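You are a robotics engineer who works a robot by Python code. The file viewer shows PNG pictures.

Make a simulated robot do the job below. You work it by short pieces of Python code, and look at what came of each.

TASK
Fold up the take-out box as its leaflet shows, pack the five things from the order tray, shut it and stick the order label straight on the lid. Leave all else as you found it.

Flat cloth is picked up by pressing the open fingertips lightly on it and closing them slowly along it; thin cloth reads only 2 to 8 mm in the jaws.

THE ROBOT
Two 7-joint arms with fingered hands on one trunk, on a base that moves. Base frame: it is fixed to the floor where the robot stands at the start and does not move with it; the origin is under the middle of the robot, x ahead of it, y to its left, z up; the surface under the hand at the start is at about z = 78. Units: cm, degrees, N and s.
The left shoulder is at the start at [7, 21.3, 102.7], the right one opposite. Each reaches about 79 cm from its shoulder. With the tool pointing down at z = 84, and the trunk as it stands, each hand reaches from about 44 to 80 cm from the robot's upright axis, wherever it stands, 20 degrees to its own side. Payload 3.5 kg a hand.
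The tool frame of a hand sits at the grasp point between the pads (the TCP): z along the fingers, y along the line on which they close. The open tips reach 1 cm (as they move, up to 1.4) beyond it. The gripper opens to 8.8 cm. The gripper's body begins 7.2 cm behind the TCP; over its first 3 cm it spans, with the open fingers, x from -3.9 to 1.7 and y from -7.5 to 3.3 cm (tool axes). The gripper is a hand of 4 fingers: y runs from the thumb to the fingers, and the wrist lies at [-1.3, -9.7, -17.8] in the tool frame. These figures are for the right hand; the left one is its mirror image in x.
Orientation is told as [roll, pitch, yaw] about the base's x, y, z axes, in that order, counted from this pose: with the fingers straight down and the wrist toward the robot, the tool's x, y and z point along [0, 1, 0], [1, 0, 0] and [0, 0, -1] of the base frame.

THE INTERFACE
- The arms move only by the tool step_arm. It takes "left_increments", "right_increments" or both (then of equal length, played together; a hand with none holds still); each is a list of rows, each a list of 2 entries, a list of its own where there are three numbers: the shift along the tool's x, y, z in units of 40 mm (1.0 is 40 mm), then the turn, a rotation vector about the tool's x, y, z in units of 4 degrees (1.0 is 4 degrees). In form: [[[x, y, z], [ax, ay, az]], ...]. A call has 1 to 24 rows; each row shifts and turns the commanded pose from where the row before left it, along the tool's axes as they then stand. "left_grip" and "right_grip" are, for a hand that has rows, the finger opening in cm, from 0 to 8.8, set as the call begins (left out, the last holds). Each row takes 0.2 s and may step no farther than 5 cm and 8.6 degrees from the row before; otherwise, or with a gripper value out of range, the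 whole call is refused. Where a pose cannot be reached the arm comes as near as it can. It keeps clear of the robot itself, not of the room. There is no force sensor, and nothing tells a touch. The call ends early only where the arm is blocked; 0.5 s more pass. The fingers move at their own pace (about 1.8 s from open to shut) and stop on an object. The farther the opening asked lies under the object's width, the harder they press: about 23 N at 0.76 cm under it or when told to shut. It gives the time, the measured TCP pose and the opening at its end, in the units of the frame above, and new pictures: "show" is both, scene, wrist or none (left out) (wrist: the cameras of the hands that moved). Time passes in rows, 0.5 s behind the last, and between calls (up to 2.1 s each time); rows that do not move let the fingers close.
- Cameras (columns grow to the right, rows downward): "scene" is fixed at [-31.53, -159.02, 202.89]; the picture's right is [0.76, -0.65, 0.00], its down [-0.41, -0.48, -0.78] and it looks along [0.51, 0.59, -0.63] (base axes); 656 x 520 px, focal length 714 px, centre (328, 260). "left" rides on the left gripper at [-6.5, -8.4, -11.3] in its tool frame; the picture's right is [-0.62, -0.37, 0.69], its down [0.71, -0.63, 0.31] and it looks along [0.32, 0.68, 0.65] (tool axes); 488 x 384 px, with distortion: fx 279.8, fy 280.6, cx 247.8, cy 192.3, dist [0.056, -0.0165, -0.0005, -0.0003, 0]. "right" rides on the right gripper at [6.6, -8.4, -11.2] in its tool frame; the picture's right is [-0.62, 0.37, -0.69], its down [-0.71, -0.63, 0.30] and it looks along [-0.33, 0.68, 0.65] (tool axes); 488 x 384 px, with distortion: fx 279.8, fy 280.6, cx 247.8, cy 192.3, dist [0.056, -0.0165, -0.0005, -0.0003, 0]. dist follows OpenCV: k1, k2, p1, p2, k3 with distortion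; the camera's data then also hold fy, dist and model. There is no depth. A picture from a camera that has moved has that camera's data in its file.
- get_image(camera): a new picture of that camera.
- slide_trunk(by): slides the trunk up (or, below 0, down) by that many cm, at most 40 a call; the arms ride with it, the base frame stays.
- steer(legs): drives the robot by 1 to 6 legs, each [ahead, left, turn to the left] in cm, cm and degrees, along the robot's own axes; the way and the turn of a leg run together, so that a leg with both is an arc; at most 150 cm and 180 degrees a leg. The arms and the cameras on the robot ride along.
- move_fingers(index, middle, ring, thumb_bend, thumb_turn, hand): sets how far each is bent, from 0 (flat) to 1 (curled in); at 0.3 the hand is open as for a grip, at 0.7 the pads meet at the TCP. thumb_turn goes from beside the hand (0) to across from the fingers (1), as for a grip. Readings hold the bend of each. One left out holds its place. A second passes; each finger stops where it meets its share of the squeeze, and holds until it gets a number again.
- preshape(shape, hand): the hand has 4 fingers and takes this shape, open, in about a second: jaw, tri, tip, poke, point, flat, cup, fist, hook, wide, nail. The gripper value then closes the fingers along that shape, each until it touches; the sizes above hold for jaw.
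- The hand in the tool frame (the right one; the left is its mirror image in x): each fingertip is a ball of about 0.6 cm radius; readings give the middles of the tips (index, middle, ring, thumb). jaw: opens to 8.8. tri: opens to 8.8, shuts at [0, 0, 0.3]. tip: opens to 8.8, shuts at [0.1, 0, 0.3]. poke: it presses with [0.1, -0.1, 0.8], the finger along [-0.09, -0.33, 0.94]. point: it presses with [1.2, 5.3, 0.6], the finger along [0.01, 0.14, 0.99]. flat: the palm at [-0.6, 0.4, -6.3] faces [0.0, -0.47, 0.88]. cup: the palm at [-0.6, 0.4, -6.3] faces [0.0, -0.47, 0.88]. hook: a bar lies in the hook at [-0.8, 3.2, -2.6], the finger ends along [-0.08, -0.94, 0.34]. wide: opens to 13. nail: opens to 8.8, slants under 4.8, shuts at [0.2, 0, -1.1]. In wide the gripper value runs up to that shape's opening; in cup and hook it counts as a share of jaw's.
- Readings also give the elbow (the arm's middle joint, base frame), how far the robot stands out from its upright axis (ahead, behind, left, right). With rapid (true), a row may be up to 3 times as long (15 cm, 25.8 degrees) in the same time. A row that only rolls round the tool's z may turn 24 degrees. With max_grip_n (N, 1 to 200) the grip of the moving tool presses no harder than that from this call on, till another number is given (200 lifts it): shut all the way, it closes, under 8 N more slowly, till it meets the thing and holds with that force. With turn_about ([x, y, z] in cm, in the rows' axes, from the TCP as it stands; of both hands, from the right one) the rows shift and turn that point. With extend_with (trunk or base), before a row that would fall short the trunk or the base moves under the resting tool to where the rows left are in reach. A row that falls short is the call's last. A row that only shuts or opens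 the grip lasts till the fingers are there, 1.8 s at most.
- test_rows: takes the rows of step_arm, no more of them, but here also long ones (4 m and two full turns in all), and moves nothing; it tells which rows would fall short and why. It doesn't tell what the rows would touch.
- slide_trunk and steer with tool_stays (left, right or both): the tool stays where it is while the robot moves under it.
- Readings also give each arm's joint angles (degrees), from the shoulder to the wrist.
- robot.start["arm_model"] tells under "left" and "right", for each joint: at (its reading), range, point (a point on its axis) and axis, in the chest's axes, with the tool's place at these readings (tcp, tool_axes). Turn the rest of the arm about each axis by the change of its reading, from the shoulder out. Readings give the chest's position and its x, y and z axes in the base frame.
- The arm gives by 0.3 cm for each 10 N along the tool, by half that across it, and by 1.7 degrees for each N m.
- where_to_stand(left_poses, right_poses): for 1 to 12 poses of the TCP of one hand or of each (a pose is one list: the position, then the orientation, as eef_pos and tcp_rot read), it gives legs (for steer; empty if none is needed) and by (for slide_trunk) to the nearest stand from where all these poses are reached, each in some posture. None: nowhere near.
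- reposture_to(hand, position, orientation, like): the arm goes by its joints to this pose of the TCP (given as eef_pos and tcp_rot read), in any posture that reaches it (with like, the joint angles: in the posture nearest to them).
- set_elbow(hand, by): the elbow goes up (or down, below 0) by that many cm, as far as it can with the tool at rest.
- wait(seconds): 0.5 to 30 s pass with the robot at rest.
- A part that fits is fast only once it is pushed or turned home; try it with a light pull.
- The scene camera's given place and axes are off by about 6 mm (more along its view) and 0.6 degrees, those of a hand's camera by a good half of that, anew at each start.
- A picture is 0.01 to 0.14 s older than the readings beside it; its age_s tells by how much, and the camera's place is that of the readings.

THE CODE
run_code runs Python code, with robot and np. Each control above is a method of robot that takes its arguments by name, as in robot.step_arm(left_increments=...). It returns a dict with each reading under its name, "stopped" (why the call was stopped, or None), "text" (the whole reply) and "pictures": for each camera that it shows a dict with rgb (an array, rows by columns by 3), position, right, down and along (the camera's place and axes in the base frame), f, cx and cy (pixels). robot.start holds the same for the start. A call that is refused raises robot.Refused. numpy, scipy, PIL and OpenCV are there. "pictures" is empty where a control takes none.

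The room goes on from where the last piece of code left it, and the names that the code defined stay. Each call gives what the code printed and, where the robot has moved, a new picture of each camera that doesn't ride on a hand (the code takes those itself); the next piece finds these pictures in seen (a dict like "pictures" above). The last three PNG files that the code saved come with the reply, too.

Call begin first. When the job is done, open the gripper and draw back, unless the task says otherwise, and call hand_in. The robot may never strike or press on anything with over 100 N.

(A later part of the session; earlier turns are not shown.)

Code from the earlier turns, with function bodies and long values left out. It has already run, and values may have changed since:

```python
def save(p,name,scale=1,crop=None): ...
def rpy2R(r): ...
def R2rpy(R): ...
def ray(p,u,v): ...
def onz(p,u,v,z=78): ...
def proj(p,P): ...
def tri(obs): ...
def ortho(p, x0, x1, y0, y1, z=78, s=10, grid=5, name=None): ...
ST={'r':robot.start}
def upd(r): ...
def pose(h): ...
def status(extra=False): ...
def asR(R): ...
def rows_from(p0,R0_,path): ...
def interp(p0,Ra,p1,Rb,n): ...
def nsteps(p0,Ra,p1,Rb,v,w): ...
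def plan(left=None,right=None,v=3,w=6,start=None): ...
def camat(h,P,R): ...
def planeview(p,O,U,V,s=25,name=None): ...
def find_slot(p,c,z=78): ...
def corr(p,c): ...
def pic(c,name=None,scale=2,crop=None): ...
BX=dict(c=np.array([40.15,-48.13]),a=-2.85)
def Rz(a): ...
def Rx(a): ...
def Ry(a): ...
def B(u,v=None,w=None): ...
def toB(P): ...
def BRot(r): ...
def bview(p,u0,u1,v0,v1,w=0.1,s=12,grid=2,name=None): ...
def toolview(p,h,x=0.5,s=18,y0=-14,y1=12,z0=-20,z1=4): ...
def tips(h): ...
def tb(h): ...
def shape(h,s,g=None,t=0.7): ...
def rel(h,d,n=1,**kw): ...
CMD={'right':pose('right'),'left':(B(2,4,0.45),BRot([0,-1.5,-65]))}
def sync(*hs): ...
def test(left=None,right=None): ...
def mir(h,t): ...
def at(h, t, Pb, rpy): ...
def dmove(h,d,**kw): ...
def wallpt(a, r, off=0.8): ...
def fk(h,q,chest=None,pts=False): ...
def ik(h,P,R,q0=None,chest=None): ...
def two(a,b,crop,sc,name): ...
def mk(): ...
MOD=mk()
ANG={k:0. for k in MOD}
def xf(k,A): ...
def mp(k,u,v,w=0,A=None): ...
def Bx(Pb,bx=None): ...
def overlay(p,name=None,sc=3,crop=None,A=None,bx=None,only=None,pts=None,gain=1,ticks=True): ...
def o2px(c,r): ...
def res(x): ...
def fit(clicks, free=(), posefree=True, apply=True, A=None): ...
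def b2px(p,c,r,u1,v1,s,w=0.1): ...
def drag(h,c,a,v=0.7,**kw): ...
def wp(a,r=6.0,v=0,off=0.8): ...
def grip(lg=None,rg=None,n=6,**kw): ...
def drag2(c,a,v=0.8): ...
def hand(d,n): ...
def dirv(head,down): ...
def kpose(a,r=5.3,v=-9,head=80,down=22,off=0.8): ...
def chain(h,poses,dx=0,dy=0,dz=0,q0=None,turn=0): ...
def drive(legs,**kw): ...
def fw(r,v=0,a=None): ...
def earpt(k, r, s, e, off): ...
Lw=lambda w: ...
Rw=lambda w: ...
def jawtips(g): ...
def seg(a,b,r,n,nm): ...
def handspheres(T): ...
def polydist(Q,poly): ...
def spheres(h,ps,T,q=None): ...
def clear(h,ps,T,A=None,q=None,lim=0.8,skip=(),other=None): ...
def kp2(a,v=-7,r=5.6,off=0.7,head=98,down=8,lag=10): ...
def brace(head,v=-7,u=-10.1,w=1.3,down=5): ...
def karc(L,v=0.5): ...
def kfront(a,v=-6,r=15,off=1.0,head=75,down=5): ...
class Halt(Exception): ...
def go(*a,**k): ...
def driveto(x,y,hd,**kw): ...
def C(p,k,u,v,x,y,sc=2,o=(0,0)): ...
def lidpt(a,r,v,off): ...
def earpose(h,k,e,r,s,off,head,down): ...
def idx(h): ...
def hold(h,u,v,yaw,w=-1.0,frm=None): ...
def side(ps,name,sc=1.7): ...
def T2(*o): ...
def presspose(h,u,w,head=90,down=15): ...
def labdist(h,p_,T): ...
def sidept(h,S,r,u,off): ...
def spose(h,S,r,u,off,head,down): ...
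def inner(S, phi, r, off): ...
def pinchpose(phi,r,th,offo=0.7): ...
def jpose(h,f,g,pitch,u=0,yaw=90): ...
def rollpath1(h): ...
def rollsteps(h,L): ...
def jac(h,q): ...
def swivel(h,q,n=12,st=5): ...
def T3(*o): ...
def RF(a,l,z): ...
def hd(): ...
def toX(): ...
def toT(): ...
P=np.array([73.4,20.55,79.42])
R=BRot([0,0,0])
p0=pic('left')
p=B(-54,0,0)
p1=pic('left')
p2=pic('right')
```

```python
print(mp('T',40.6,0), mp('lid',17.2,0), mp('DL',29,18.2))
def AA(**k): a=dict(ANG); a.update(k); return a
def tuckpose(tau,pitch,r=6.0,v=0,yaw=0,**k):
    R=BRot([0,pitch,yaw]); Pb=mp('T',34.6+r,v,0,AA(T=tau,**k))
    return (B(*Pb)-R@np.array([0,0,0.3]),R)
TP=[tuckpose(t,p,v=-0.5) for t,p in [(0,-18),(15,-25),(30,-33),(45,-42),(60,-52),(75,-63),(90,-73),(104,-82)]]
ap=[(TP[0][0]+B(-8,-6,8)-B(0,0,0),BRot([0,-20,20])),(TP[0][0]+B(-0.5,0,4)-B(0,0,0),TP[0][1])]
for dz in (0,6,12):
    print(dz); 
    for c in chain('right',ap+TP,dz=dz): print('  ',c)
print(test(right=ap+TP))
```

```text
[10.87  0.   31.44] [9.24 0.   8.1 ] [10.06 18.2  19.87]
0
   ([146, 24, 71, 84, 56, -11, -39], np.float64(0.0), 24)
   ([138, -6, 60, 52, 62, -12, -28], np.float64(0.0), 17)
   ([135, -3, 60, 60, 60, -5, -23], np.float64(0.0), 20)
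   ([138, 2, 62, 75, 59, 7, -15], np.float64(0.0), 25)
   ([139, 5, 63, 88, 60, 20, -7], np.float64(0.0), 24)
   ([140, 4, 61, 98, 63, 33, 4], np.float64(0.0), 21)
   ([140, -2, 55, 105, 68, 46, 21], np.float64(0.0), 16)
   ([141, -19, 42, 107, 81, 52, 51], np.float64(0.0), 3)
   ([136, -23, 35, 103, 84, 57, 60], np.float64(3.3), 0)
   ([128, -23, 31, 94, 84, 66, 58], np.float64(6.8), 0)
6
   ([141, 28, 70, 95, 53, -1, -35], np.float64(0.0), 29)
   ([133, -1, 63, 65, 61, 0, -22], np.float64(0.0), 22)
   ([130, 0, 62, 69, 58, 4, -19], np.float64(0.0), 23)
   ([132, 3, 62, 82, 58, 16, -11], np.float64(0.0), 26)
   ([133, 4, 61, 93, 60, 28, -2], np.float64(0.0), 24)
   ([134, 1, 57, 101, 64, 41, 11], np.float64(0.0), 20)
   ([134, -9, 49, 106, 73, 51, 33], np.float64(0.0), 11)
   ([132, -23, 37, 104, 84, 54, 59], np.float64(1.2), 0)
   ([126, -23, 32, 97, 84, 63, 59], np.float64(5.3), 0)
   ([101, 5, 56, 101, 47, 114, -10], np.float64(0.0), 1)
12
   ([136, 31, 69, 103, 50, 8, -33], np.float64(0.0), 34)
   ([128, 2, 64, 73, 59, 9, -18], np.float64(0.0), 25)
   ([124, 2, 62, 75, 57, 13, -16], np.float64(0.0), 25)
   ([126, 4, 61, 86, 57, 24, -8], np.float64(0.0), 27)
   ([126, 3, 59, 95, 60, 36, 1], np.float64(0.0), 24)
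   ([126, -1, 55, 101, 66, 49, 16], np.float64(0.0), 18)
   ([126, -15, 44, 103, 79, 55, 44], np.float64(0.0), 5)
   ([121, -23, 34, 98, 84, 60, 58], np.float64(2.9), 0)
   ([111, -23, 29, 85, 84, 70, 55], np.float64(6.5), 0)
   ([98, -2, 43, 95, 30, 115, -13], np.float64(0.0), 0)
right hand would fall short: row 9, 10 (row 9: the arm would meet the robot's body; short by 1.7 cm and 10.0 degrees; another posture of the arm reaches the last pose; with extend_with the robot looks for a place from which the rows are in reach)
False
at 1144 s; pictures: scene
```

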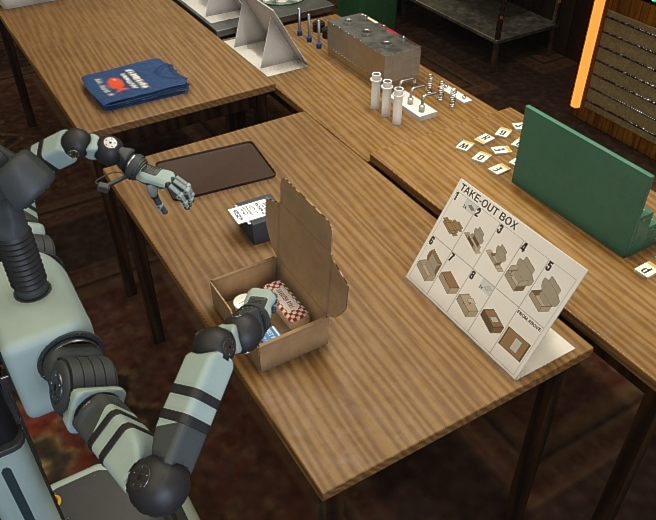

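```python
def tuckpose(tau,pitch,r=6.0,v=0,tw=0,**k):
    R=BRot([0,pitch,0])@Ry(tw); Pb=mp('T',34.6+r,v,0,AA(T=tau,**k))
    return (B(*Pb)-R@np.array([0,0,0.3]),R)
for tw in (0,20):
  TP=[tuckpose(t,p,v=-6,tw=tw,lid=l) for t,p,l in [(0,-15,-3),(15,-20,-3),(30,-26,-5),(45,-33,-7),(60,-41,-9),(75,-49,-11),(90,-57,-13),(104,-66,-14)]]
  print(np.round(TP[0][1][:,2],2))
  ap=[(TP[0][0]+B(-8,-6,7)-B(0,0,0),BRot([0,-20,20])),(TP[0][0]+B(-0.3,0,4)-B(0,0,0),TP[0][1])]
  for c in chain('right',ap+TP): print('  ',c)
  print(test(right=ap+TP))
```

```text
[ 0.26 -0.04 -0.97]
   ([146, 33, 70, 88, 56, -10, -44], np.float64(0.0), 24)
   ([138, 2, 59, 56, 61, -14, -32], np.float64(0.0), 23)
   ([136, 5, 59, 64, 59, -8, -27], np.float64(0.0), 25)
   ([139, 10, 61, 77, 58, 1, -21], np.float64(0.0), 26)
   ([139, 13, 61, 87, 57, 11, -16], np.float64(0.0), 27)
   ([139, 15, 61, 96, 57, 23, -11], np.float64(0.0), 27)
   ([137, 15, 60, 103, 58, 37, -5], np.float64(0.0), 26)
   ([135, 14, 58, 107, 60, 50, 2], np.float64(0.0), 24)
   ([130, 11, 56, 109, 66, 64, 10], np.float64(0.0), 18)
   ([132, -12, 35, 106, 83, 64, 55], np.float64(0.0), 1)
every row is in reach
True
[ 0.29  0.3  -0.91]
   ([146, 33, 70, 88, 56, -10, -44], np.float64(0.0), 24)
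   ([133, 19, 72, 67, 54, -9, -27], np.float64(0.0), 30)
   ([130, 21, 71, 74, 51, -4, -25], np.float64(0.0), 33)
   ([130, 26, 73, 85, 49, 5, -22], np.float64(0.0), 35)
   ([129, 30, 73, 93, 46, 15, -22], np.float64(0.0), 38)
   ([128, 34, 73, 101, 42, 26, -23], np.float64(0.0), 42)
   ([125, 37, 71, 108, 34, 38, -29], np.float64(0.0), 36)
   ([122, 39, 65, 113, 17, 49, -41], np.float64(0.0), 31)
   ([120, 37, 52, 114, -15, 56, -62], np.float64(0.0), 30)
   ([112, 32, 43, 111, -56, 56, -92], np.float64(0.0), 28)
every row is in reach
True
at 1144 s; pictures: scene
```

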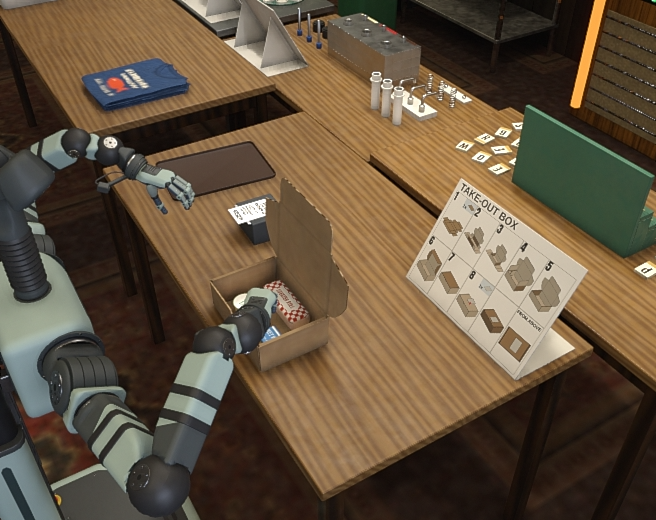

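```python
shape('right','jaw',5.0)
go(left=(B(-8,28,26),BRot([0,-35,-65])),v=2)
go(right=ap,v=1.5)
go(right=TP[0],v=0.6,touch=True)
p1=pic('left'); p2=pic('right')
overlay(p1,'l.png',sc=2,gain=1.3); overlay(p2,'r.png',sc=2,gain=1.3); print(tb('right'))
```

```text
left B [-8.25 27.82 26.  ] [ -0.2 -34.8 -64.9] err [-0.25 -0.18  0.  ] 0.3 op 6.03 J [143, 84, 57, 102, 36, -50, -98]
right B [10.33 -6.06 35.72] [ 19.7 -15.3   0.3] err [-0.18  0.04  0.01] 0.5 op 4.9 J [136, 18, 66, 70, 50, -11, -23]
right B [10.62 -6.   31.85] [ 19.9 -14.8   0.3] err [-0.18  0.1   0.14] 0.4 op 4.9 J [133, 21, 65, 76, 47, -6, -21]
[[13.63 -5.46 32.51]
 [13.87 -6.68 31.95]
 [13.92 -8.18 31.93]
 [ 7.67 -5.96 30.89]]
at 1156 s; pictures: scene, l.png, r.png
```

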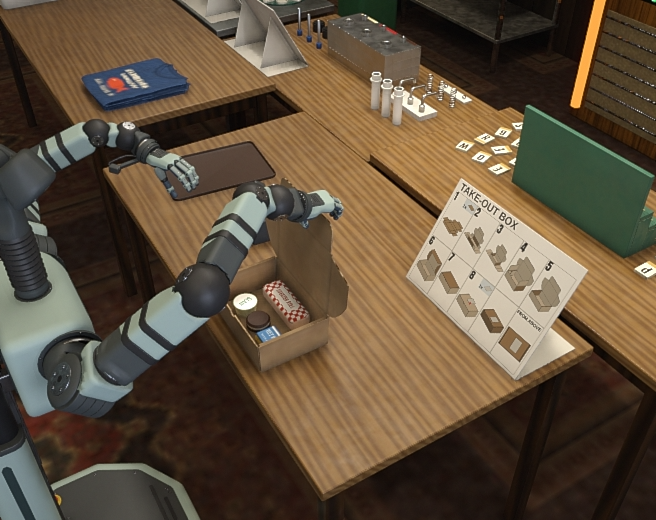

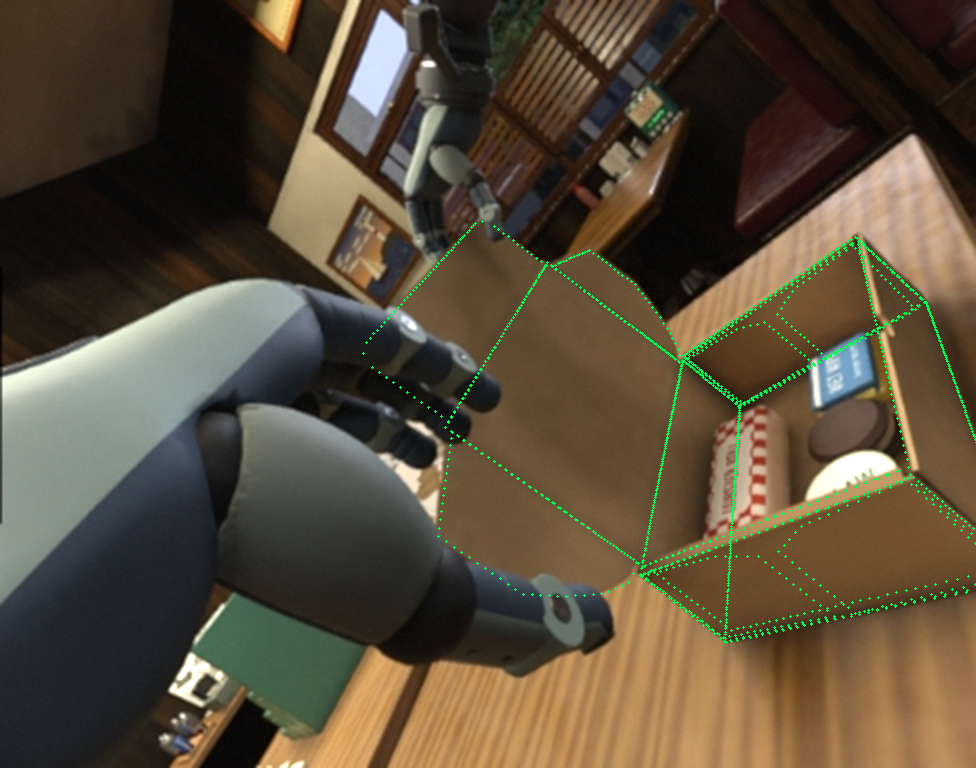

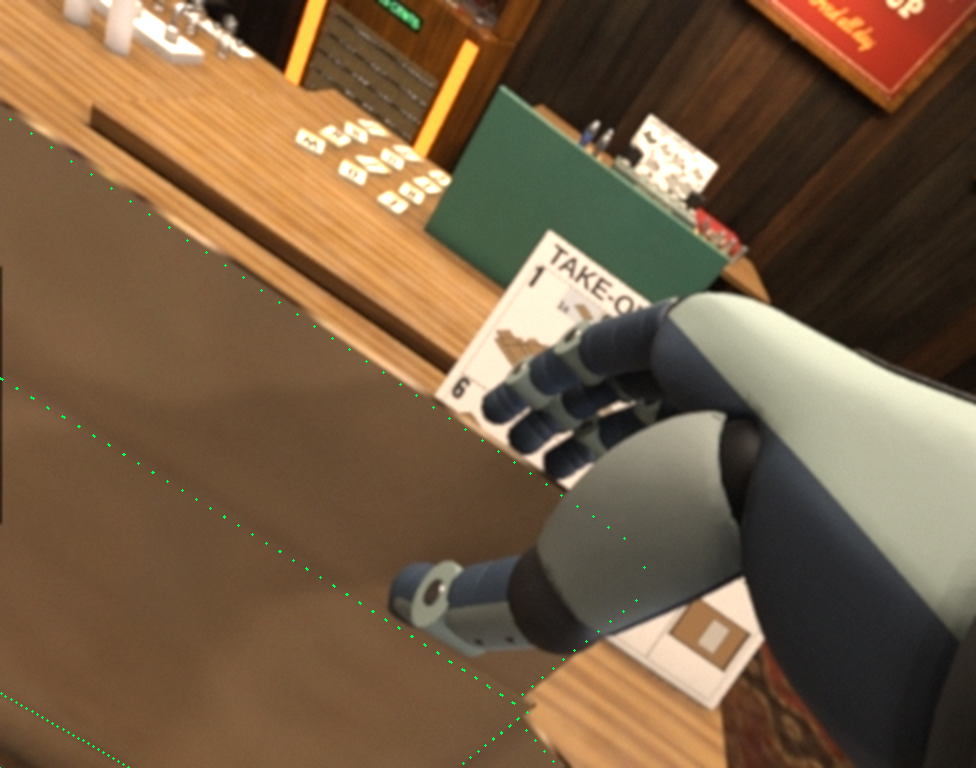

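```python
grip(rg=0,n=8,max_grip_n=15)
print(tb('right'))
go(right=TP[1:4],v=0.4,w=2.5,touch=True)
p1=pic('left'); p2=pic('right')
A1=AA(T=45,lid=-7)
overlay(p1,'l.png',sc=2,gain=1.3,A=A1); overlay(p2,'r.png',sc=2,gain=1.3,A=A1); print(tb('right'))
```

```text
open 6.03 0.0 None
[[10.83 -5.64 31.69]
 [10.84 -6.74 31.3 ]
 [10.84 -8.25 31.03]
 [ 9.77 -5.84 31.48]]
right B [ 7.52 -5.92 31.47] [ 20.5 -33.6   0.1] err [-0.38  0.19  1.11] 0.8 op 0.0 J [135, 32, 65, 102, 38, 23, -19]
[[ 7.88 -5.57 31.58]
 [ 8.03 -6.59 31.15]
 [ 8.1  -7.99 30.8 ]
 [ 6.95 -5.92 31.06]]
at 1162 s; pictures: scene, l.png, r.png
```

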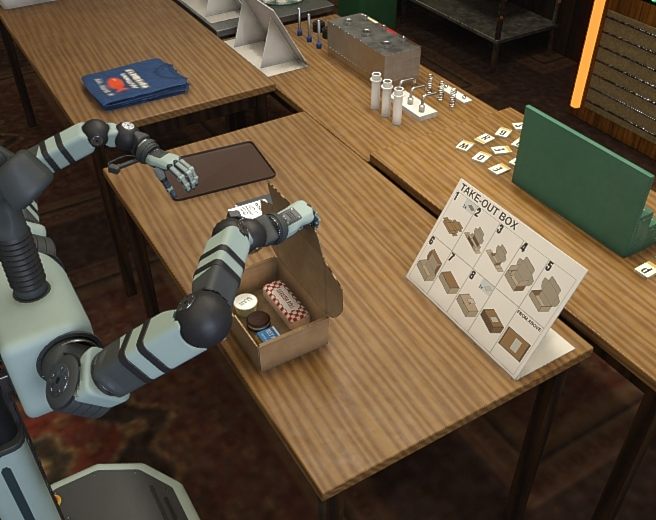

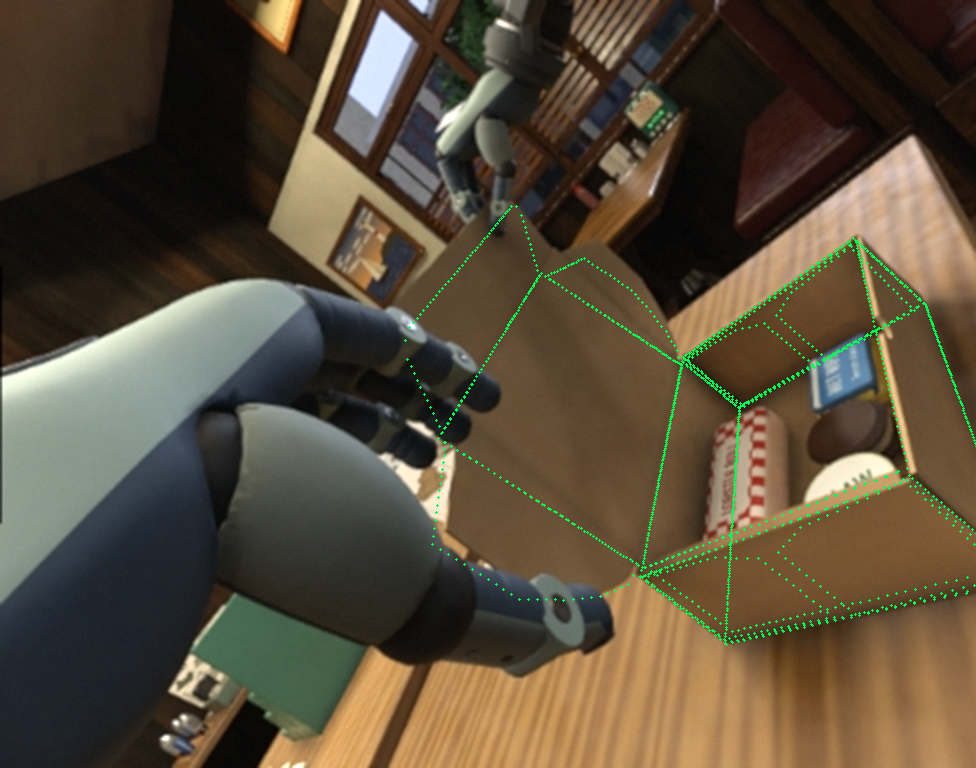

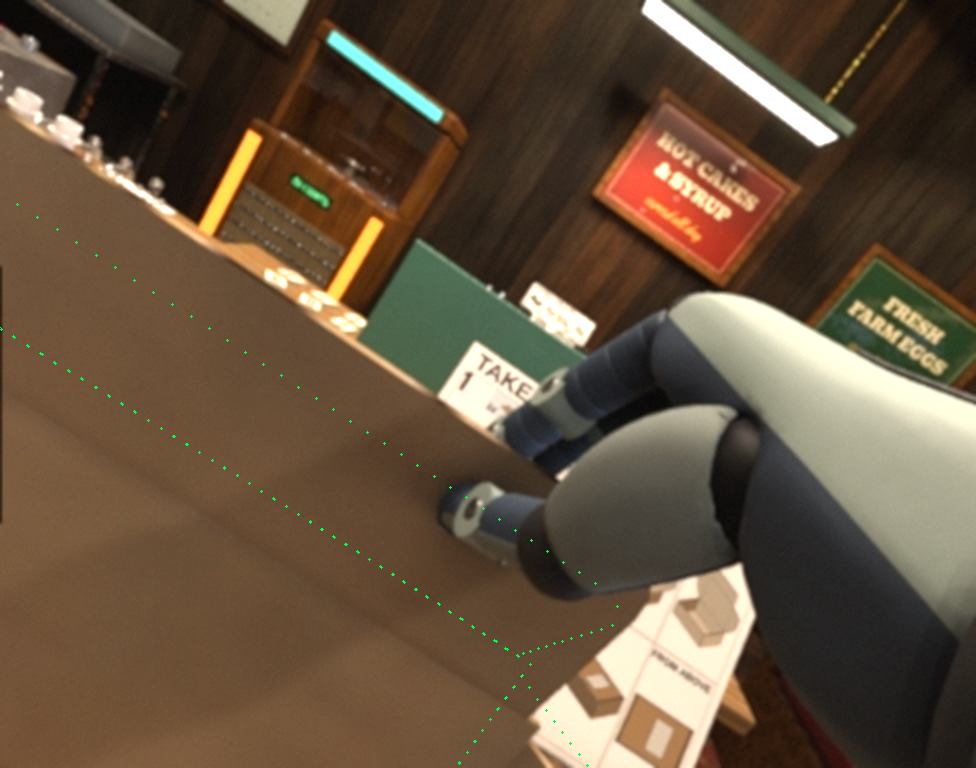

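```python
def rep(h='right'):
    P,R=pose(h); e=toB(P)-toB(CMD[h][0]); t=tb(h); m=(t[0]+t[1])/4+t[3]/2
    print('tcp',np.round(toB(P),2),'err',np.round(e,2),'pinch',np.round(m,2),'dist',round(float(np.hypot(m[0]-9.24,m[2]-8.1)),2))
rep()
P0,R0=CMD['right']
for du,dw in [(0,0.5),(-1,0.4),(-2,0.2),(-3,0.0)]:
    go(right=(P0+B(du,0,dw)-B(0,0,0),R0),v=0.3,touch=True,quiet=True); rep()
p1=pic('left'); overlay(p1,'l.png',sc=2,gain=1.3,A=AA(T=35,lid=3))
```

```text
tcp [ 7.52 -5.92 31.47] err [-0.38  0.19  1.11] pinch [ 7.45 -6.   31.21] dist 23.18
tcp [ 7.7  -6.13 31.56] err [-0.19 -0.03  0.7 ] pinch [ 7.86 -6.09 31.26] dist 23.2
tcp [ 6.68 -6.07 31.51] err [-0.22  0.03  0.75] pinch [ 6.83 -6.03 31.19] dist 23.22
tcp [ 5.58 -5.97 31.33] err [-0.32  0.13  0.77] pinch [ 5.75 -5.97 30.96] dist 23.12
tcp [ 4.65 -5.94 31.09] err [-0.25  0.17  0.73] pinch [ 4.83 -5.91 30.72] dist 23.04
at 1166 s; pictures: scene, l.png
```

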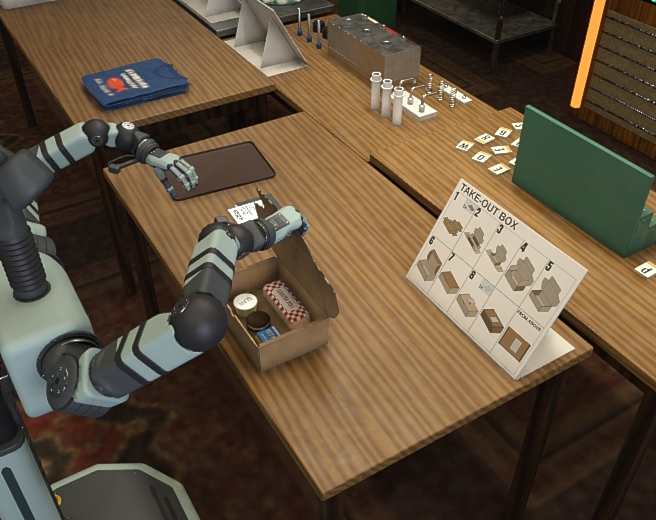

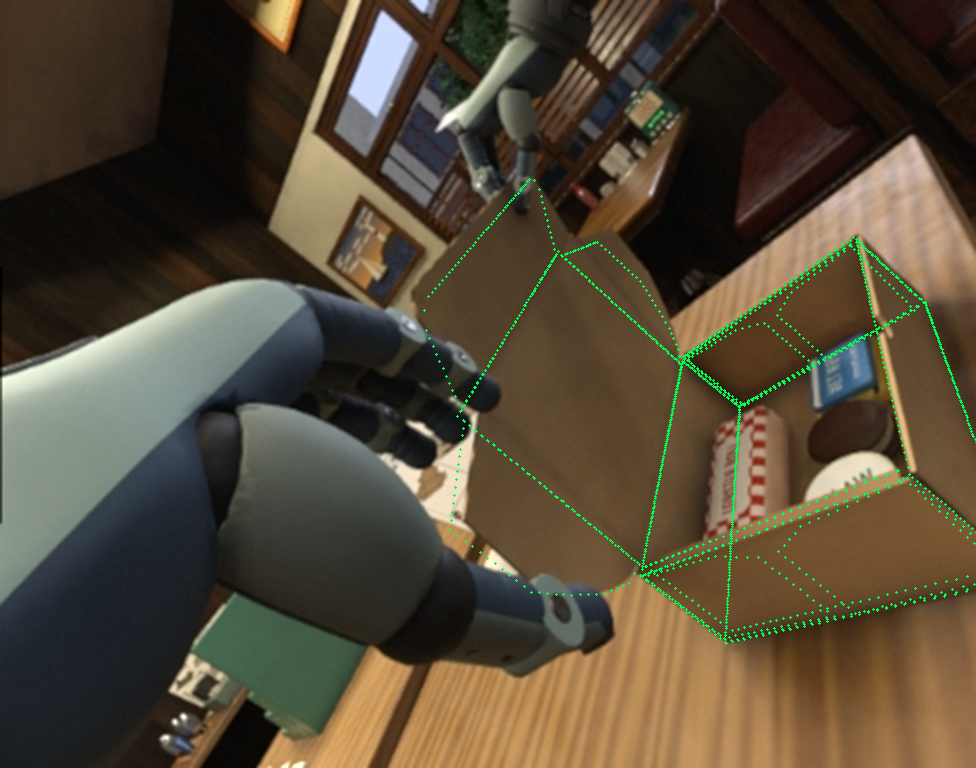

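```python
grip(rg=0,n=2,max_grip_n=25)
for t,p,l in [(42,-38,1),(47,-42,0),(52,-45,-1),(58,-48,-2)]:
    go(right=tuckpose(t,p,v=-6,tw=20,lid=l),v=0.3,w=2,touch=True,quiet=True); rep()
    e=toB(pose('right')[0])-toB(CMD['right'][0])
    if np.linalg.norm(e)>1.45: break
p1=pic('left'); overlay(p1,'l.png',sc=2,gain=1.3,A=AA(T=t,lid=l)); print(t)
```

```text
open 6.03 0.0 None
tcp [ 4.92 -6.08 30.05] err [-0.06  0.09  0.04] pinch [ 5.21 -5.93 29.96] dist 22.23
tcp [ 4.8  -6.02 29.79] err [-0.18  0.15  0.09] pinch [ 5.1  -5.85 29.7 ] dist 21.99
tcp [ 4.95 -6.1  29.33] err [-0.06  0.07 -0.04] pinch [ 5.21 -5.84 29.25] dist 21.53
tcp [ 4.74 -6.07 29.03] err [-0.25  0.1   0.1 ] pinch [ 5.01 -5.86 28.88] dist 21.21
58
at 1174 s; pictures: scene, l.png
```

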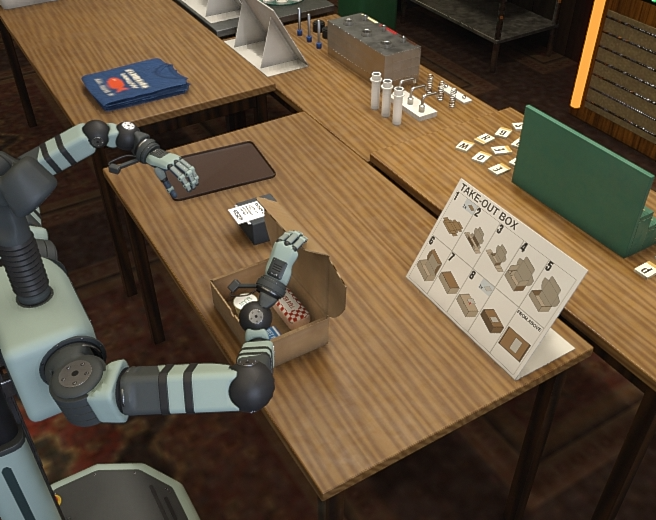

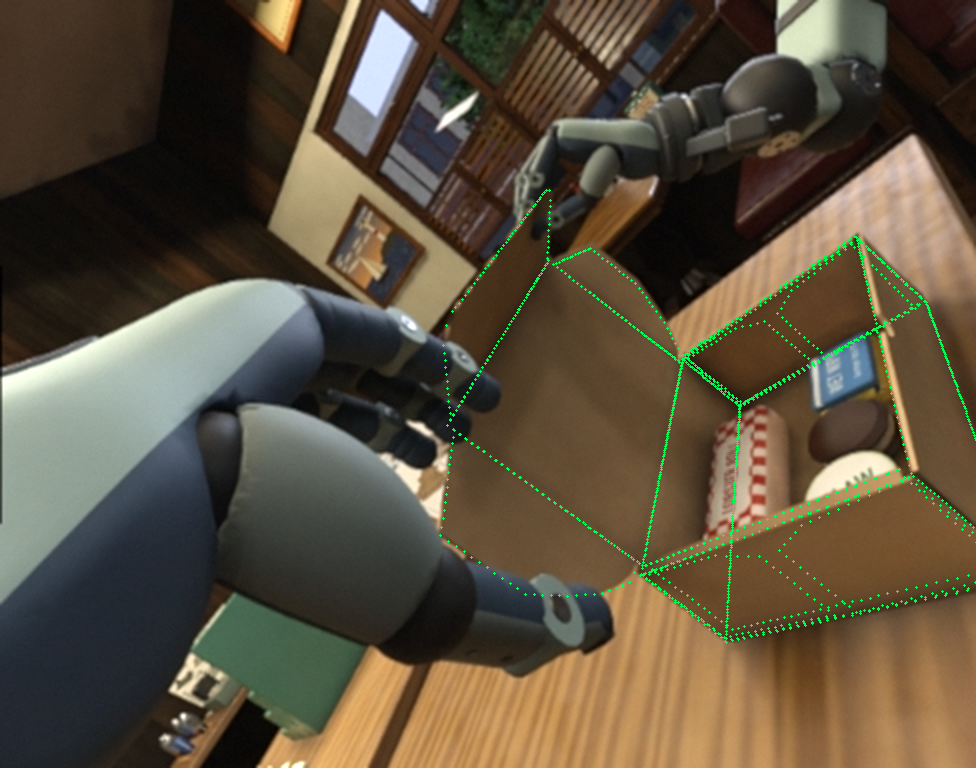

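```python
TQ=[tuckpose(t,p,v=-6,tw=20,lid=l) for t,p,l in [(75,-54,-6),(90,-61,-9),(104,-69,-11)]]
print(test(right=TQ))
go(right=TQ,v=0.4,w=2.5,touch=True); rep()
p1=pic('left'); overlay(p1,'l.png',sc=2,gain=1.3,A=AA(T=104,lid=-11))
TB=[tuckpose(t,p,v=-6,tw=20,lid=l) for t,p,l in [(85,-60,-7),(68,-52,-3)]]
go(right=TB,v=0.4,w=2.5,touch=True); rep()
grip(rg=4.5,n=5)
P0,R0=CMD['right']
go(right=(P0-R0[:,2]*6,R0),v=1.0)
p2=pic('left'); overlay(p2,'r.png',sc=2,gain=1.3,A=AA(T=66,lid=-3))
```

```text
every row is in reach
True
right B [ 6.43 -6.   24.95] [-174.9  -75.5 -149.4] err [-0.2   0.17  0.12] 38.1 op 0.0 J [70, 30, 78, 82, -77, -2, -111]
tcp [ 6.43 -6.   24.95] err [-0.2   0.17  0.12] pinch [ 6.77 -5.78 24.91] dist 16.99
right B [ 4.51 -6.09 28.03] [ 91.5 -81.3 -56.6] err [-0.31  0.08 -0.05] 37.9 op 0.0 J [78, 41, 80, 107, -62, 18, -114]
tcp [ 4.51 -6.09 28.03] err [-0.31  0.08 -0.05] pinch [ 4.83 -5.81 27.87] dist 20.26
open 6.03 4.45 None
right B [-0.14 -9.51 28.17] [ 93.2 -81.1 -58.3] err [-0.03  0.08  0.14] 91.7 op 4.45 J [76, 50, 77, 120, -67, 16, -120]
at 1183 s; pictures: scene, l.png, r.png
```

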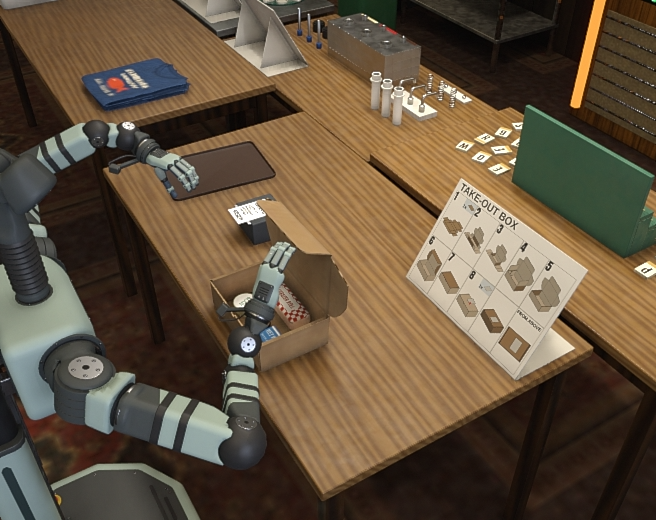

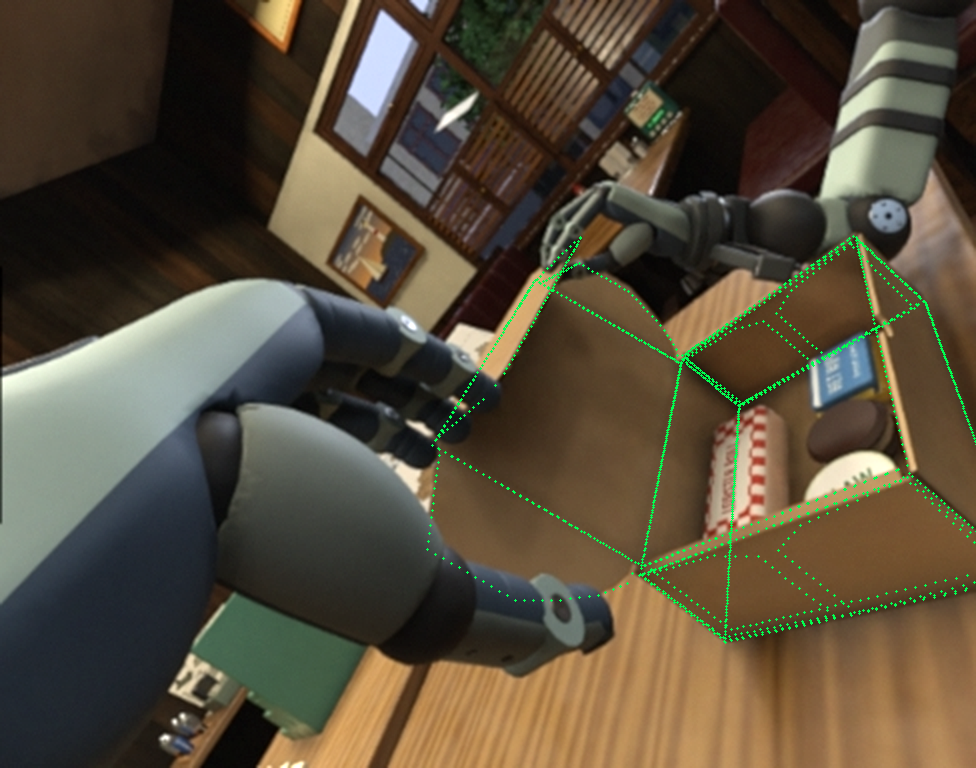

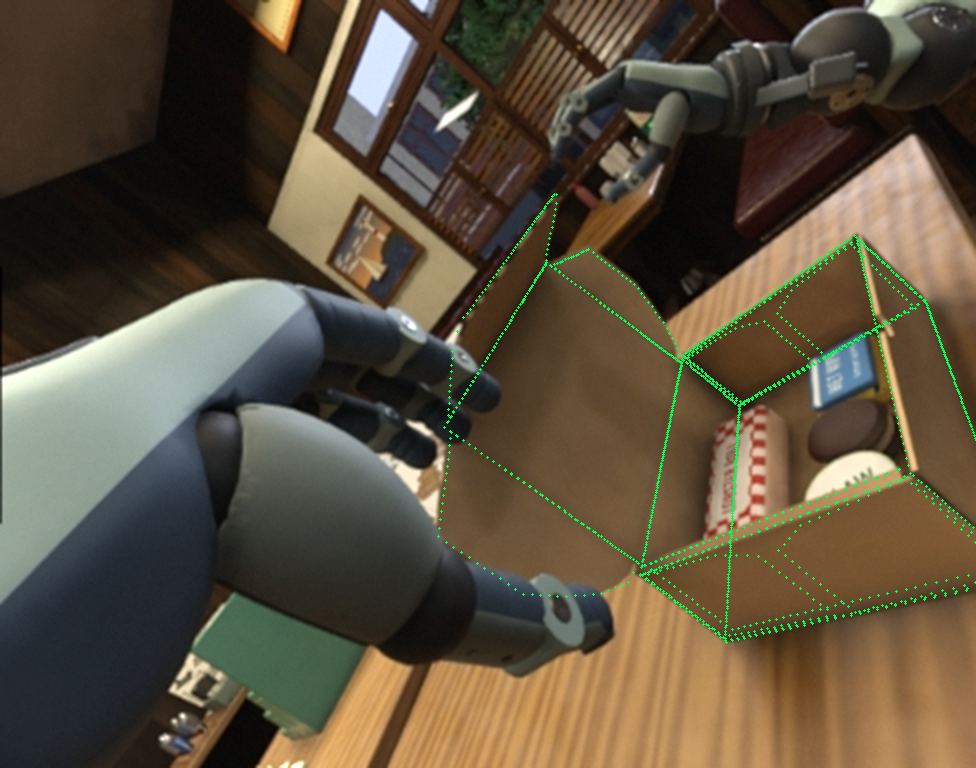

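```python
import types,dis
G=globals(); used={}
def names(c):
    s={i.argval for i in dis.get_instructions(c) if i.opname=='LOAD_GLOBAL'}
    for k in c.co_consts:
        if isinstance(k,types.CodeType): s|=names(k)
    return s
for n_,f_ in list(G.items()):
    if isinstance(f_,types.FunctionType) and f_.__globals__ is G:
        for k in names(f_.__code__):
            if k in G and not isinstance(G[k],(types.ModuleType,types.FunctionType,type)): used.setdefault(k,[]).append(n_)
print(used)
R0=np.array([[0,1,0],[1,0,0],[0,0,-1.]])
print(np.round(pose('right')[1],2),np.round(CMD['right'][1],2),np.round(pose('left')[1]-CMD['left'][1],2))
print(ST['r']['right_tcp_rot'])
```

```text
{'R0': ['rpy2R', 'R2rpy'], 'ST': ['upd', 'pose', 'status', 'go', 'f', 'tips', 'fk', 'ik', 'chain', '_go', 'driveto', 'hd', 'RF'], 'CAM': ['camat'], 'CMD': ['test', 'sync', 'dmove', 'drag', 'drag2', '_go', 'rep'], 'robot': ['test', 'pic', 'shape', 'rel', 'grip', 'drive', '_go', 'idx', 'rollsteps'], 'CC': ['pic'], 'cal': ['res'], 'S0': ['res', 'o2px'], 'AM': ['f', 'fk', 'ik'], 'ZT': ['B', 'toB', 'Bx'], 'BX': ['B', 'toB', 'BRot', 'bview', 'dmove', 'Bx', 'fit', 'drag', 'drag2', '_go'], 'MOD': ['xf', 'overlay', 'clear'], 'ANG': ['mp', 'fit', 'fw', 'earpt', 'clear', 'AA'], 'O': ['wp'], 'RT': ['wp', 'brace'], 'Z': ['grip', 'rollsteps'], 'HT': ['hand'], 'FT': ['kpose', 'kp2', 'kfront'], 'TIPS': ['spheres'], 'IT': ['earpose', 'presspose', 'spose'], 'LAB': ['labdist'], 'TV': ['T3']}
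[[-0.43  0.06  0.9 ]
 [ 0.89 -0.14  0.44]
 [ 0.15  0.99  0.01]] [[-0.43  0.06  0.9 ]
 [ 0.89 -0.14  0.43]
 [ 0.15  0.99  0.01]] [[-0.  0. -0.]
 [ 0. -0.  0.]
 [-0. -0. -0.]]
[93.2, -81.1, -67.3]
at 1183 s; pictures: none, as the robot has not moved
```

```python
ANG.update(T=66,lid=-3)
Mb=np.diag([1,-1,1.]); Mx=np.diag([-1,1,1.])
def dustpose(h,th,lid,lead,tw,s=12.9,d=4.9,off=(0,0,0)):
    A_=AA(DR=th,DL=th,lid=lid)
    p_=np.array(mp('DR',17.2+s,-12.4-d,0,A_)); ed=np.array(mp('DR',17.2+s,-13.4-d,0,A_))-p_; es=np.array(mp('DR',18.2+s,-12.4-d,0,A_))-p_
    z_=-ed; x_=es; y_=np.cross(z_,x_)
    R_=np.c_[x_,y_,z_]@Ry(-tw)@Rx(-lead)
    p_=p_-R_@np.array([0,0,0.3])+np.array(off)
    if h=='left': R_=Mb@R_@Mx; p_=Mb@p_
    return (B(*p_),Rz(BX['a'])@R_)
FOLD=[(0,-3,26,28),(15,-3,34,28),(30,-3,34,28),(50,-3,16,28),(70,-3,-4,28),(85,-3,-16,28),(96,-3,-24,28)]
CLOSE=[(96,10,-24,30),(96,22,-24,38),(96,35,-24,47),(96,44,-24,54),(96,51,-24,60)]
for h in ('right','left'):
    ps=[dustpose(h,0,-3,26,28,d=12)]+[dustpose(h,*a_) for a_ in FOLD+CLOSE]
    for a_,p_,c_ in zip([None]+FOLD+CLOSE,ps,chain(h,ps)):
        s_=clear(h,p_,jawtips(0.3),A=AA(DR=a_[0],DL=a_[0],lid=a_[1]),lim=1.0,skip=('DR','DL')) if a_ else ''
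        print(a_,np.round(toB(p_[0]),1),np.round((Rz(-BX['a'])@p_[1])[:,2],2),c_,s_)
```

```text
None [ 10.  -24.6  21.1] [ 0.41  0.79 -0.45] ([98, 66, 85, 96, 18, 3, -19], np.float64(0.0), 48) 
(0, -3, 26, 28) [ 10.  -17.5  21.1] [ 0.41  0.79 -0.45] ([98, 59, 85, 101, 19, 14, -14], np.float64(0.0), 43) 
(15, -3, 34, 28) [  8.7 -17.3  21.2] [ 0.7   0.56 -0.44] ([99, 55, 86, 114, 31, 52, 2], np.float64(0.0), 30) 
(30, -3, 34, 28) [  7.5 -16.7  21.3] [ 0.82  0.35 -0.45] ([123, 29, 61, 113, 74, 56, 68], np.float64(0.0), 10) 
(50, -3, 16, 28) [  6.2 -15.6  21.4] [ 0.79  0.33 -0.51] ([136, 17, 48, 113, 70, 36, 85], np.float64(0.0), 14) 
(70, -3, -4, 28) [  5.3 -14.2  21.4] [ 0.77  0.37 -0.52] ([141, 13, 46, 113, 65, 25, 91], np.float64(0.0), 19) 
(85, -3, -16, 28) [  5.  -12.9  21.5] [ 0.79  0.35 -0.51] ([143, 8, 45, 111, 64, 18, 100], np.float64(0.0), 20) 
(96, -3, -24, 28) [  5.  -12.   21.5] [ 0.81  0.32 -0.49] ([143, 4, 44, 109, 64, 14, 107], np.float64(0.0), 20) 
(96, 10, -24, 30) [  2.1 -12.   20.2] [ 0.89  0.32 -0.32] ([144, -5, 40, 121, 69, 26, 132], np.float64(0.0), 15) 
(96, 22, -24, 38) [ -0.2 -12.   18.5] [ 0.91  0.33 -0.25] ([142, -13, 37, 127, 73, 30, 149], np.float64(0.0), 10) 
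(96, 35, -24, 47) [ -2.3 -12.   16.1] [ 0.92  0.34 -0.18] ([137, -23, 34, 131, 81, 32, 169], np.float64(0.0), 0) 
(96, 44, -24, 54) [ -3.4 -12.   14.3] [ 0.93  0.35 -0.15] ([133, -23, 34, 130, 84, 33, 172], np.float64(1.6), 0) 
(96, 51, -24, 60) [ -4.1 -12.   12.7] [ 0.93  0.36 -0.13] ([131, -23, 33, 129, 84, 35, 172], np.float64(2.9), 0) T/thenar:0.5
None [10.  24.6 21.1] [ 0.41 -0.79 -0.45] ([117, 65, 60, 97, 10, 3, -12], np.float64(0.0), 47) 
(0, -3, 26, 28) [10.  17.5 21.1] [ 0.41 -0.79 -0.45] ([115, 58, 62, 102, 10, 13, -7], np.float64(0.0), 42) 
(15, -3, 34, 28) [ 8.7 17.3 21.2] [ 0.7  -0.56 -0.44] ([116, 52, 65, 115, 28, 50, 11], np.float64(0.0), 29) 
(30, -3, 34, 28) [ 7.5 16.7 21.3] [ 0.82 -0.35 -0.45] ([129, 25, 52, 114, 70, 52, 73], np.float64(0.0), 14) 
(50, -3, 16, 28) [ 6.2 15.6 21.4] [ 0.79 -0.33 -0.51] ([138, 15, 44, 114, 68, 35, 86], np.float64(0.0), 16) 
(70, -3, -4, 28) [ 5.3 14.2 21.4] [ 0.77 -0.37 -0.52] ([142, 13, 44, 113, 64, 24, 92], np.float64(0.0), 20) 
(85, -3, -16, 28) [ 5.  12.9 21.5] [ 0.79 -0.35 -0.51] ([143, 8, 44, 111, 64, 18, 101], np.float64(0.0), 20) 
(96, -3, -24, 28) [ 5.  12.  21.5] [ 0.81 -0.32 -0.49] ([144, 4, 43, 109, 64, 13, 108], np.float64(0.0), 20) 
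(96, 10, -24, 30) [ 2.1 12.  20.2] [ 0.89 -0.32 -0.32] ([144, -5, 39, 121, 69, 25, 132], np.float64(0.0), 15) 
(96, 22, -24, 38) [-0.2 12.  18.5] [ 0.91 -0.33 -0.25] ([143, -13, 37, 127, 74, 29, 149], np.float64(0.0), 10) 
(96, 35, -24, 47) [-2.3 12.  16.1] [ 0.92 -0.34 -0.18] ([137, -23, 34, 131, 81, 31, 169], np.float64(0.0), 0) 
(96, 44, -24, 54) [-3.4 12.  14.3] [ 0.93 -0.35 -0.15] ([134, -23, 34, 131, 84, 33, 172], np.float64(1.6), 0) 
(96, 51, -24, 60) [-4.1 12.  12.7] [ 0.93 -0.36 -0.13] ([131, -23, 33, 130, 84, 34, 172], np.float64(3.0), 0) T/thenar:0.5
at 1183 s; pictures: none, as the robot has not moved
```

```python
rng=np.random.default_rng(0)
ps=[dustpose('right',0,-3,26,28,d=12)]+[dustpose('right',*a_) for a_ in FOLD+CLOSE]
LO=np.array([-66,-23,-147,2,-84,-115,-172.]); HI=np.array([170,147,147,144,84,115,172.])
import time; t0=time.time()
for dx,dz in [(0,0),(-8,0),(0,-10),(0,8),(-8,-10)]:
    out=[]
    for k in range(10):
        q0=np.array([rng.uniform(40,140),rng.uniform(10,90),rng.uniform(20,100),110,rng.uniform(-70,70),rng.uniform(-60,60),rng.uniform(-90,90)])
        c_=chain('right',ps[::-1],dx=dx,dz=dz,q0=q0)
        out.append((min(x[2] for x in c_)-10*max(x[1] for x in c_),c_))
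    out.sort(key=lambda x:-x[0]); print(dx,dz,[round(o_[0]) for o_ in out[:4]],time.time()-t0)
    for i in (0,3,5,8,10,12): print('    ',out[0][1][i])
```

```text
0 0 [2, 2, 2, 1] 12.6995370388031
     ([81, 40, 78, 134, 9, 110, 25], np.float64(0.0), 5)
     ([73, 38, 99, 129, -13, 109, -17], np.float64(0.0), 6)
     ([66, 25, 122, 112, -28, 113, -58], np.float64(0.0), 2)
     ([66, 36, 115, 116, -41, 98, -82], np.float64(0.0), 17)
     ([71, 52, 122, 114, 37, 56, -15], np.float64(0.0), 25)
     ([82, 66, 107, 95, 26, 5, -24], np.float64(0.0), 40)
-8 0 [15, 15, 15, 15] 24.34485125541687
     ([85, 35, 73, 118, -6, 98, 14], np.float64(0.0), 17)
     ([70, 31, 106, 111, -13, 97, -23], np.float64(0.0), 18)
     ([66, 14, 129, 91, -24, 100, -62], np.float64(0.0), 15)
     ([61, 20, 129, 94, -40, 85, -95], np.float64(0.0), 18)
     ([66, 38, 130, 93, 24, 51, -39], np.float64(0.0), 17)
     ([83, 49, 110, 71, 29, 0, -33], np.float64(0.0), 37)
0 -10 [4, -128, -128, -128] 34.02801251411438
     ([150, -17, 41, 138, 80, 29, 166], np.float64(0.0), 4)
     ([157, 0, 45, 125, 69, 20, 128], np.float64(0.0), 13)
     ([153, 6, 47, 101, 65, 1, 95], np.float64(0.0), 17)
     ([151, 17, 46, 108, 64, 21, 74], np.float64(0.0), 19)
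     ([144, 40, 47, 110, 35, 33, 32], np.float64(0.0), 26)
     ([135, 58, 51, 92, 16, -5, -2], np.float64(0.0), 35)
0 8 [6, 6, 6, 6] 45.06000542640686
     ([84, 32, 58, 125, 11, 109, 45], np.float64(0.0), 6)
     ([76, 39, 82, 126, -4, 104, 6], np.float64(0.0), 11)
     ([58, 29, 116, 113, -22, 105, -45], np.float64(0.0), 10)
     ([62, 41, 105, 116, -32, 90, -62], np.float64(0.0), 25)
     ([71, 56, 99, 113, 2, 55, -30], np.float64(0.0), 31)
     ([78, 66, 95, 95, 10, 5, -28], np.float64(0.0), 49)
-8 -10 [10, 8, 7, 4] 56.71269178390503
     ([141, -8, 38, 117, 74, 35, 141], np.float64(0.0), 10)
     ([146, 0, 42, 104, 64, 22, 112], np.float64(0.0), 20)
     ([142, 0, 43, 76, 61, -2, 83], np.float64(0.0), 23)
     ([142, 9, 42, 86, 54, 17, 64], np.float64(0.0), 28)
     ([139, 25, 37, 90, 22, 24, 34], np.float64(0.0), 31)
     ([130, 38, 36, 69, -3, -14, 12], np.float64(0.0), 40)
at 1183 s; pictures: none, as the robot has not moved
```

```python
def foldlist(tw): return [(0,-3,26,tw),(15,-3,36,tw),(30,-3,32,tw),(50,-3,8,tw),(75,-3,-16,tw),(90,-3,-25,tw),(105,-3,-32,tw)]
for tw in (0,15,28):
    ps=[dustpose('left',0,-3,26,tw,s=12.3,d=12)]+[dustpose('left',*a_,s=12.3,d=5.4) for a_ in foldlist(tw)]
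    print(tw)
    for c_ in chain('left',ps): print('   ',c_)
def sidegrip(h,lid,th=96,s=12.6,d=4.8,lean=18,tw=0,out=0,g=4.8):
    # thumb tip on the dust flap's outer face, fingers behind the lid
    A_=AA(DR=th,DL=th,lid=lid)
    o_=np.array(mp('lid',17.2+s,-12.4,0,A_)); es=np.array(mp('lid',18.2+s,-12.4,0,A_))-o_
    z_=np.array([0,1.,0]); R_=np.c_[es,np.cross(z_,es),z_]@Ry(-tw)@Rx(lean)
    pf=np.array(mp('DR',17.2+s,-12.4-d,0,A_)); ed=np.array(mp('DR',17.2+s,-13.4-d,0,A_))-pf; n_=np.cross(-ed,es)
    p_=pf+n_*0.75-R_@np.array(jawtips(g)[3],float)+np.array([0,-out,0])
    if h=='left': R_=Mb@R_@Mx; p_=Mb@p_
    return (B(*p_),Rz(BX['a'])@R_)
for tw in (0,15):
    ps=[sidegrip('left',l_,tw=tw) for l_ in (-3,12,27,42,55)]
    for l_,p_,c_ in zip((-3,12,27,42,55),ps,chain('left',ps)):
        print(l_,np.round(toB(p_[0]),1),c_,clear('left',p_,jawtips(4.8),A=AA(DR=96,DL=96,lid=l_),lim=1.0))
```

```text
0
    ([102, 67, 63, 96, -13, 2, 4], np.float64(0.0), 48)
    ([101, 61, 64, 102, -14, 13, 4], np.float64(0.0), 42)
    ([100, 56, 65, 116, -13, 57, 2], np.float64(0.0), 28)
    ([98, 51, 68, 120, -13, 77, 2], np.float64(0.0), 24)
    ([102, 52, 62, 123, -16, 74, 2], np.float64(0.0), 21)
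    ([102, 48, 63, 125, -17, 81, 2], np.float64(0.0), 19)
    ([99, 41, 66, 123, -18, 92, 0], np.float64(0.0), 21)
    ([95, 33, 71, 118, -17, 104, -1], np.float64(0.0), 11)
15
    ([110, 67, 61, 97, -1, 2, -5], np.float64(0.0), 47)
    ([109, 60, 62, 102, -1, 13, -3], np.float64(0.0), 42)
    ([108, 56, 66, 117, 10, 56, 7], np.float64(0.0), 27)
    ([78, 48, 111, 118, 49, 76, 19], np.float64(0.0), 26)
    ([97, 45, 95, 119, 75, 64, 57], np.float64(0.0), 9)
    ([124, 31, 63, 120, 74, 51, 90], np.float64(0.0), 10)
    ([137, 10, 45, 119, 71, 39, 115], np.float64(0.0), 13)
    ([140, -6, 40, 113, 71, 26, 130], np.float64(0.0), 13)
28
    ([116, 65, 59, 97, 9, 3, -13], np.float64(0.0), 47)
    ([114, 58, 61, 102, 9, 13, -8], np.float64(0.0), 42)
    ([114, 52, 66, 116, 27, 54, 11], np.float64(0.0), 28)
    ([125, 32, 58, 115, 69, 55, 64], np.float64(0.0), 15)
    ([132, 32, 56, 117, 65, 40, 68], np.float64(0.0), 19)
    ([136, 26, 53, 116, 64, 29, 82], np.float64(0.0), 20)
    ([140, 15, 49, 114, 65, 22, 99], np.float64(0.0), 19)
    ([142, 3, 45, 109, 66, 13, 114], np.float64(0.0), 18)
-3 [ 8.3 12.2 20.8] ([79, 43, 103, 64, 15, -50, -14], np.float64(0.0), 44) lid/tip1:0.1 lid/tip0:0.1 lid/tip2:0.2 lid/f1:0.7 lid/f0:0.8 lid/f2:0.9 DL/tip3:0 DL/f1:0.9 DL/f0:0.9 DL/f2:0.9
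12 [ 5.  12.2 20.1] ([74, 49, 102, 75, 3, -47, -21], np.float64(0.0), 45) lid/tip1:0.1 lid/tip0:0.1 lid/tip2:0.2 lid/f1:0.7 lid/f0:0.8 lid/f2:0.9 DL/tip3:0.1 DL/f1:0.9 DL/f0:0.9 DL/f2:0.9
27 [ 2.1 12.2 18.6] ([70, 53, 100, 81, -9, -47, -32], np.float64(0.0), 47) lid/tip1:0.1 lid/tip0:0.1 lid/tip2:0.2 lid/f1:0.7 lid/f0:0.8 lid/f2:0.9 DL/tip3:0 DL/f1:0.9 DL/f0:0.9 DL/f2:0.9
42 [-0.4 12.2 16.4] ([67, 54, 96, 83, -19, -49, -43], np.float64(0.0), 51) lid/tip1:0.1 lid/tip0:0.1 lid/tip2:0.2 lid/f1:0.7 lid/f0:0.8 lid/f2:0.9 DL/tip3:0.1 DL/f1:0.9 DL/f0:0.9 DL/f2:0.9
55 [-2.  12.2 14. ] ([64, 54, 94, 82, -28, -53, -53], np.float64(0.0), 53) lid/tip1:0.1 lid/tip0:0.1 lid/tip2:0.2 lid/f1:0.7 lid/f0:0.8 lid/f2:0.9 DL/tip3:0 DL/f1:0.9 DL/f0:0.9 DL/f2:0.9
-3 [ 8.3 12.2 20.7] ([93, 42, 90, 62, 26, -49, -19], np.float64(0.0), 57) lid/tip1:0.1 lid/tip0:0.1 lid/tip2:0.2 lid/f1:0.7 lid/f0:0.8 lid/f2:0.9 DL/tip3:0.1 DL/tip2:0.5 DL/f1:0.8 DL/f2:0.9 DL/f0:0.9 DL/tip1:0.9
12 [ 5.1 12.2 20. ] ([88, 52, 92, 79, 15, -39, -26], np.float64(0.0), 55) lid/tip1:0.1 lid/tip0:0.1 lid/tip2:0.2 lid/f1:0.7 lid/f0:0.8 lid/f2:0.9 DL/tip3:0.1 DL/tip2:0.5 DL/f1:0.8 DL/f2:0.9 DL/f0:0.9 DL/tip1:0.9
27 [ 2.1 12.2 18.5] ([83, 59, 90, 90, 3, -34, -37], np.float64(0.0), 54) lid/tip1:0.1 lid/tip0:0.1 lid/tip2:0.2 lid/f1:0.7 lid/f0:0.8 lid/f2:0.9 DL/tip3:0 DL/tip2:0.5 DL/f1:0.8 DL/f2:0.9 DL/f0:0.9 DL/tip1:0.9
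42 [-0.3 12.2 16.3] ([78, 62, 88, 97, -9, -32, -51], np.float64(0.0), 47) lid/tip1:0.1 lid/tip0:0.1 lid/tip2:0.2 lid/f1:0.7 lid/f0:0.8 lid/f2:0.9 DL/tip3:0.1 DL/tip2:0.5 DL/f1:0.8 DL/f2:0.9 DL/f0:0.9 DL/tip1:0.9
55 [-1.9 12.2 13.9] ([73, 63, 86, 98, -20, -34, -63], np.float64(0.0), 46) lid/tip1:0.1 lid/tip0:0.1 lid/tip2:0.2 lid/f1:0.7 lid/f0:0.8 lid/f2:0.9 DL/tip3:0.1 DL/tip2:0.5 DL/f1:0.8 DL/f2:0.9 DL/f0:0.9 DL/tip1:0.9
at 1183 s; pictures: none, as the robot has not moved
```

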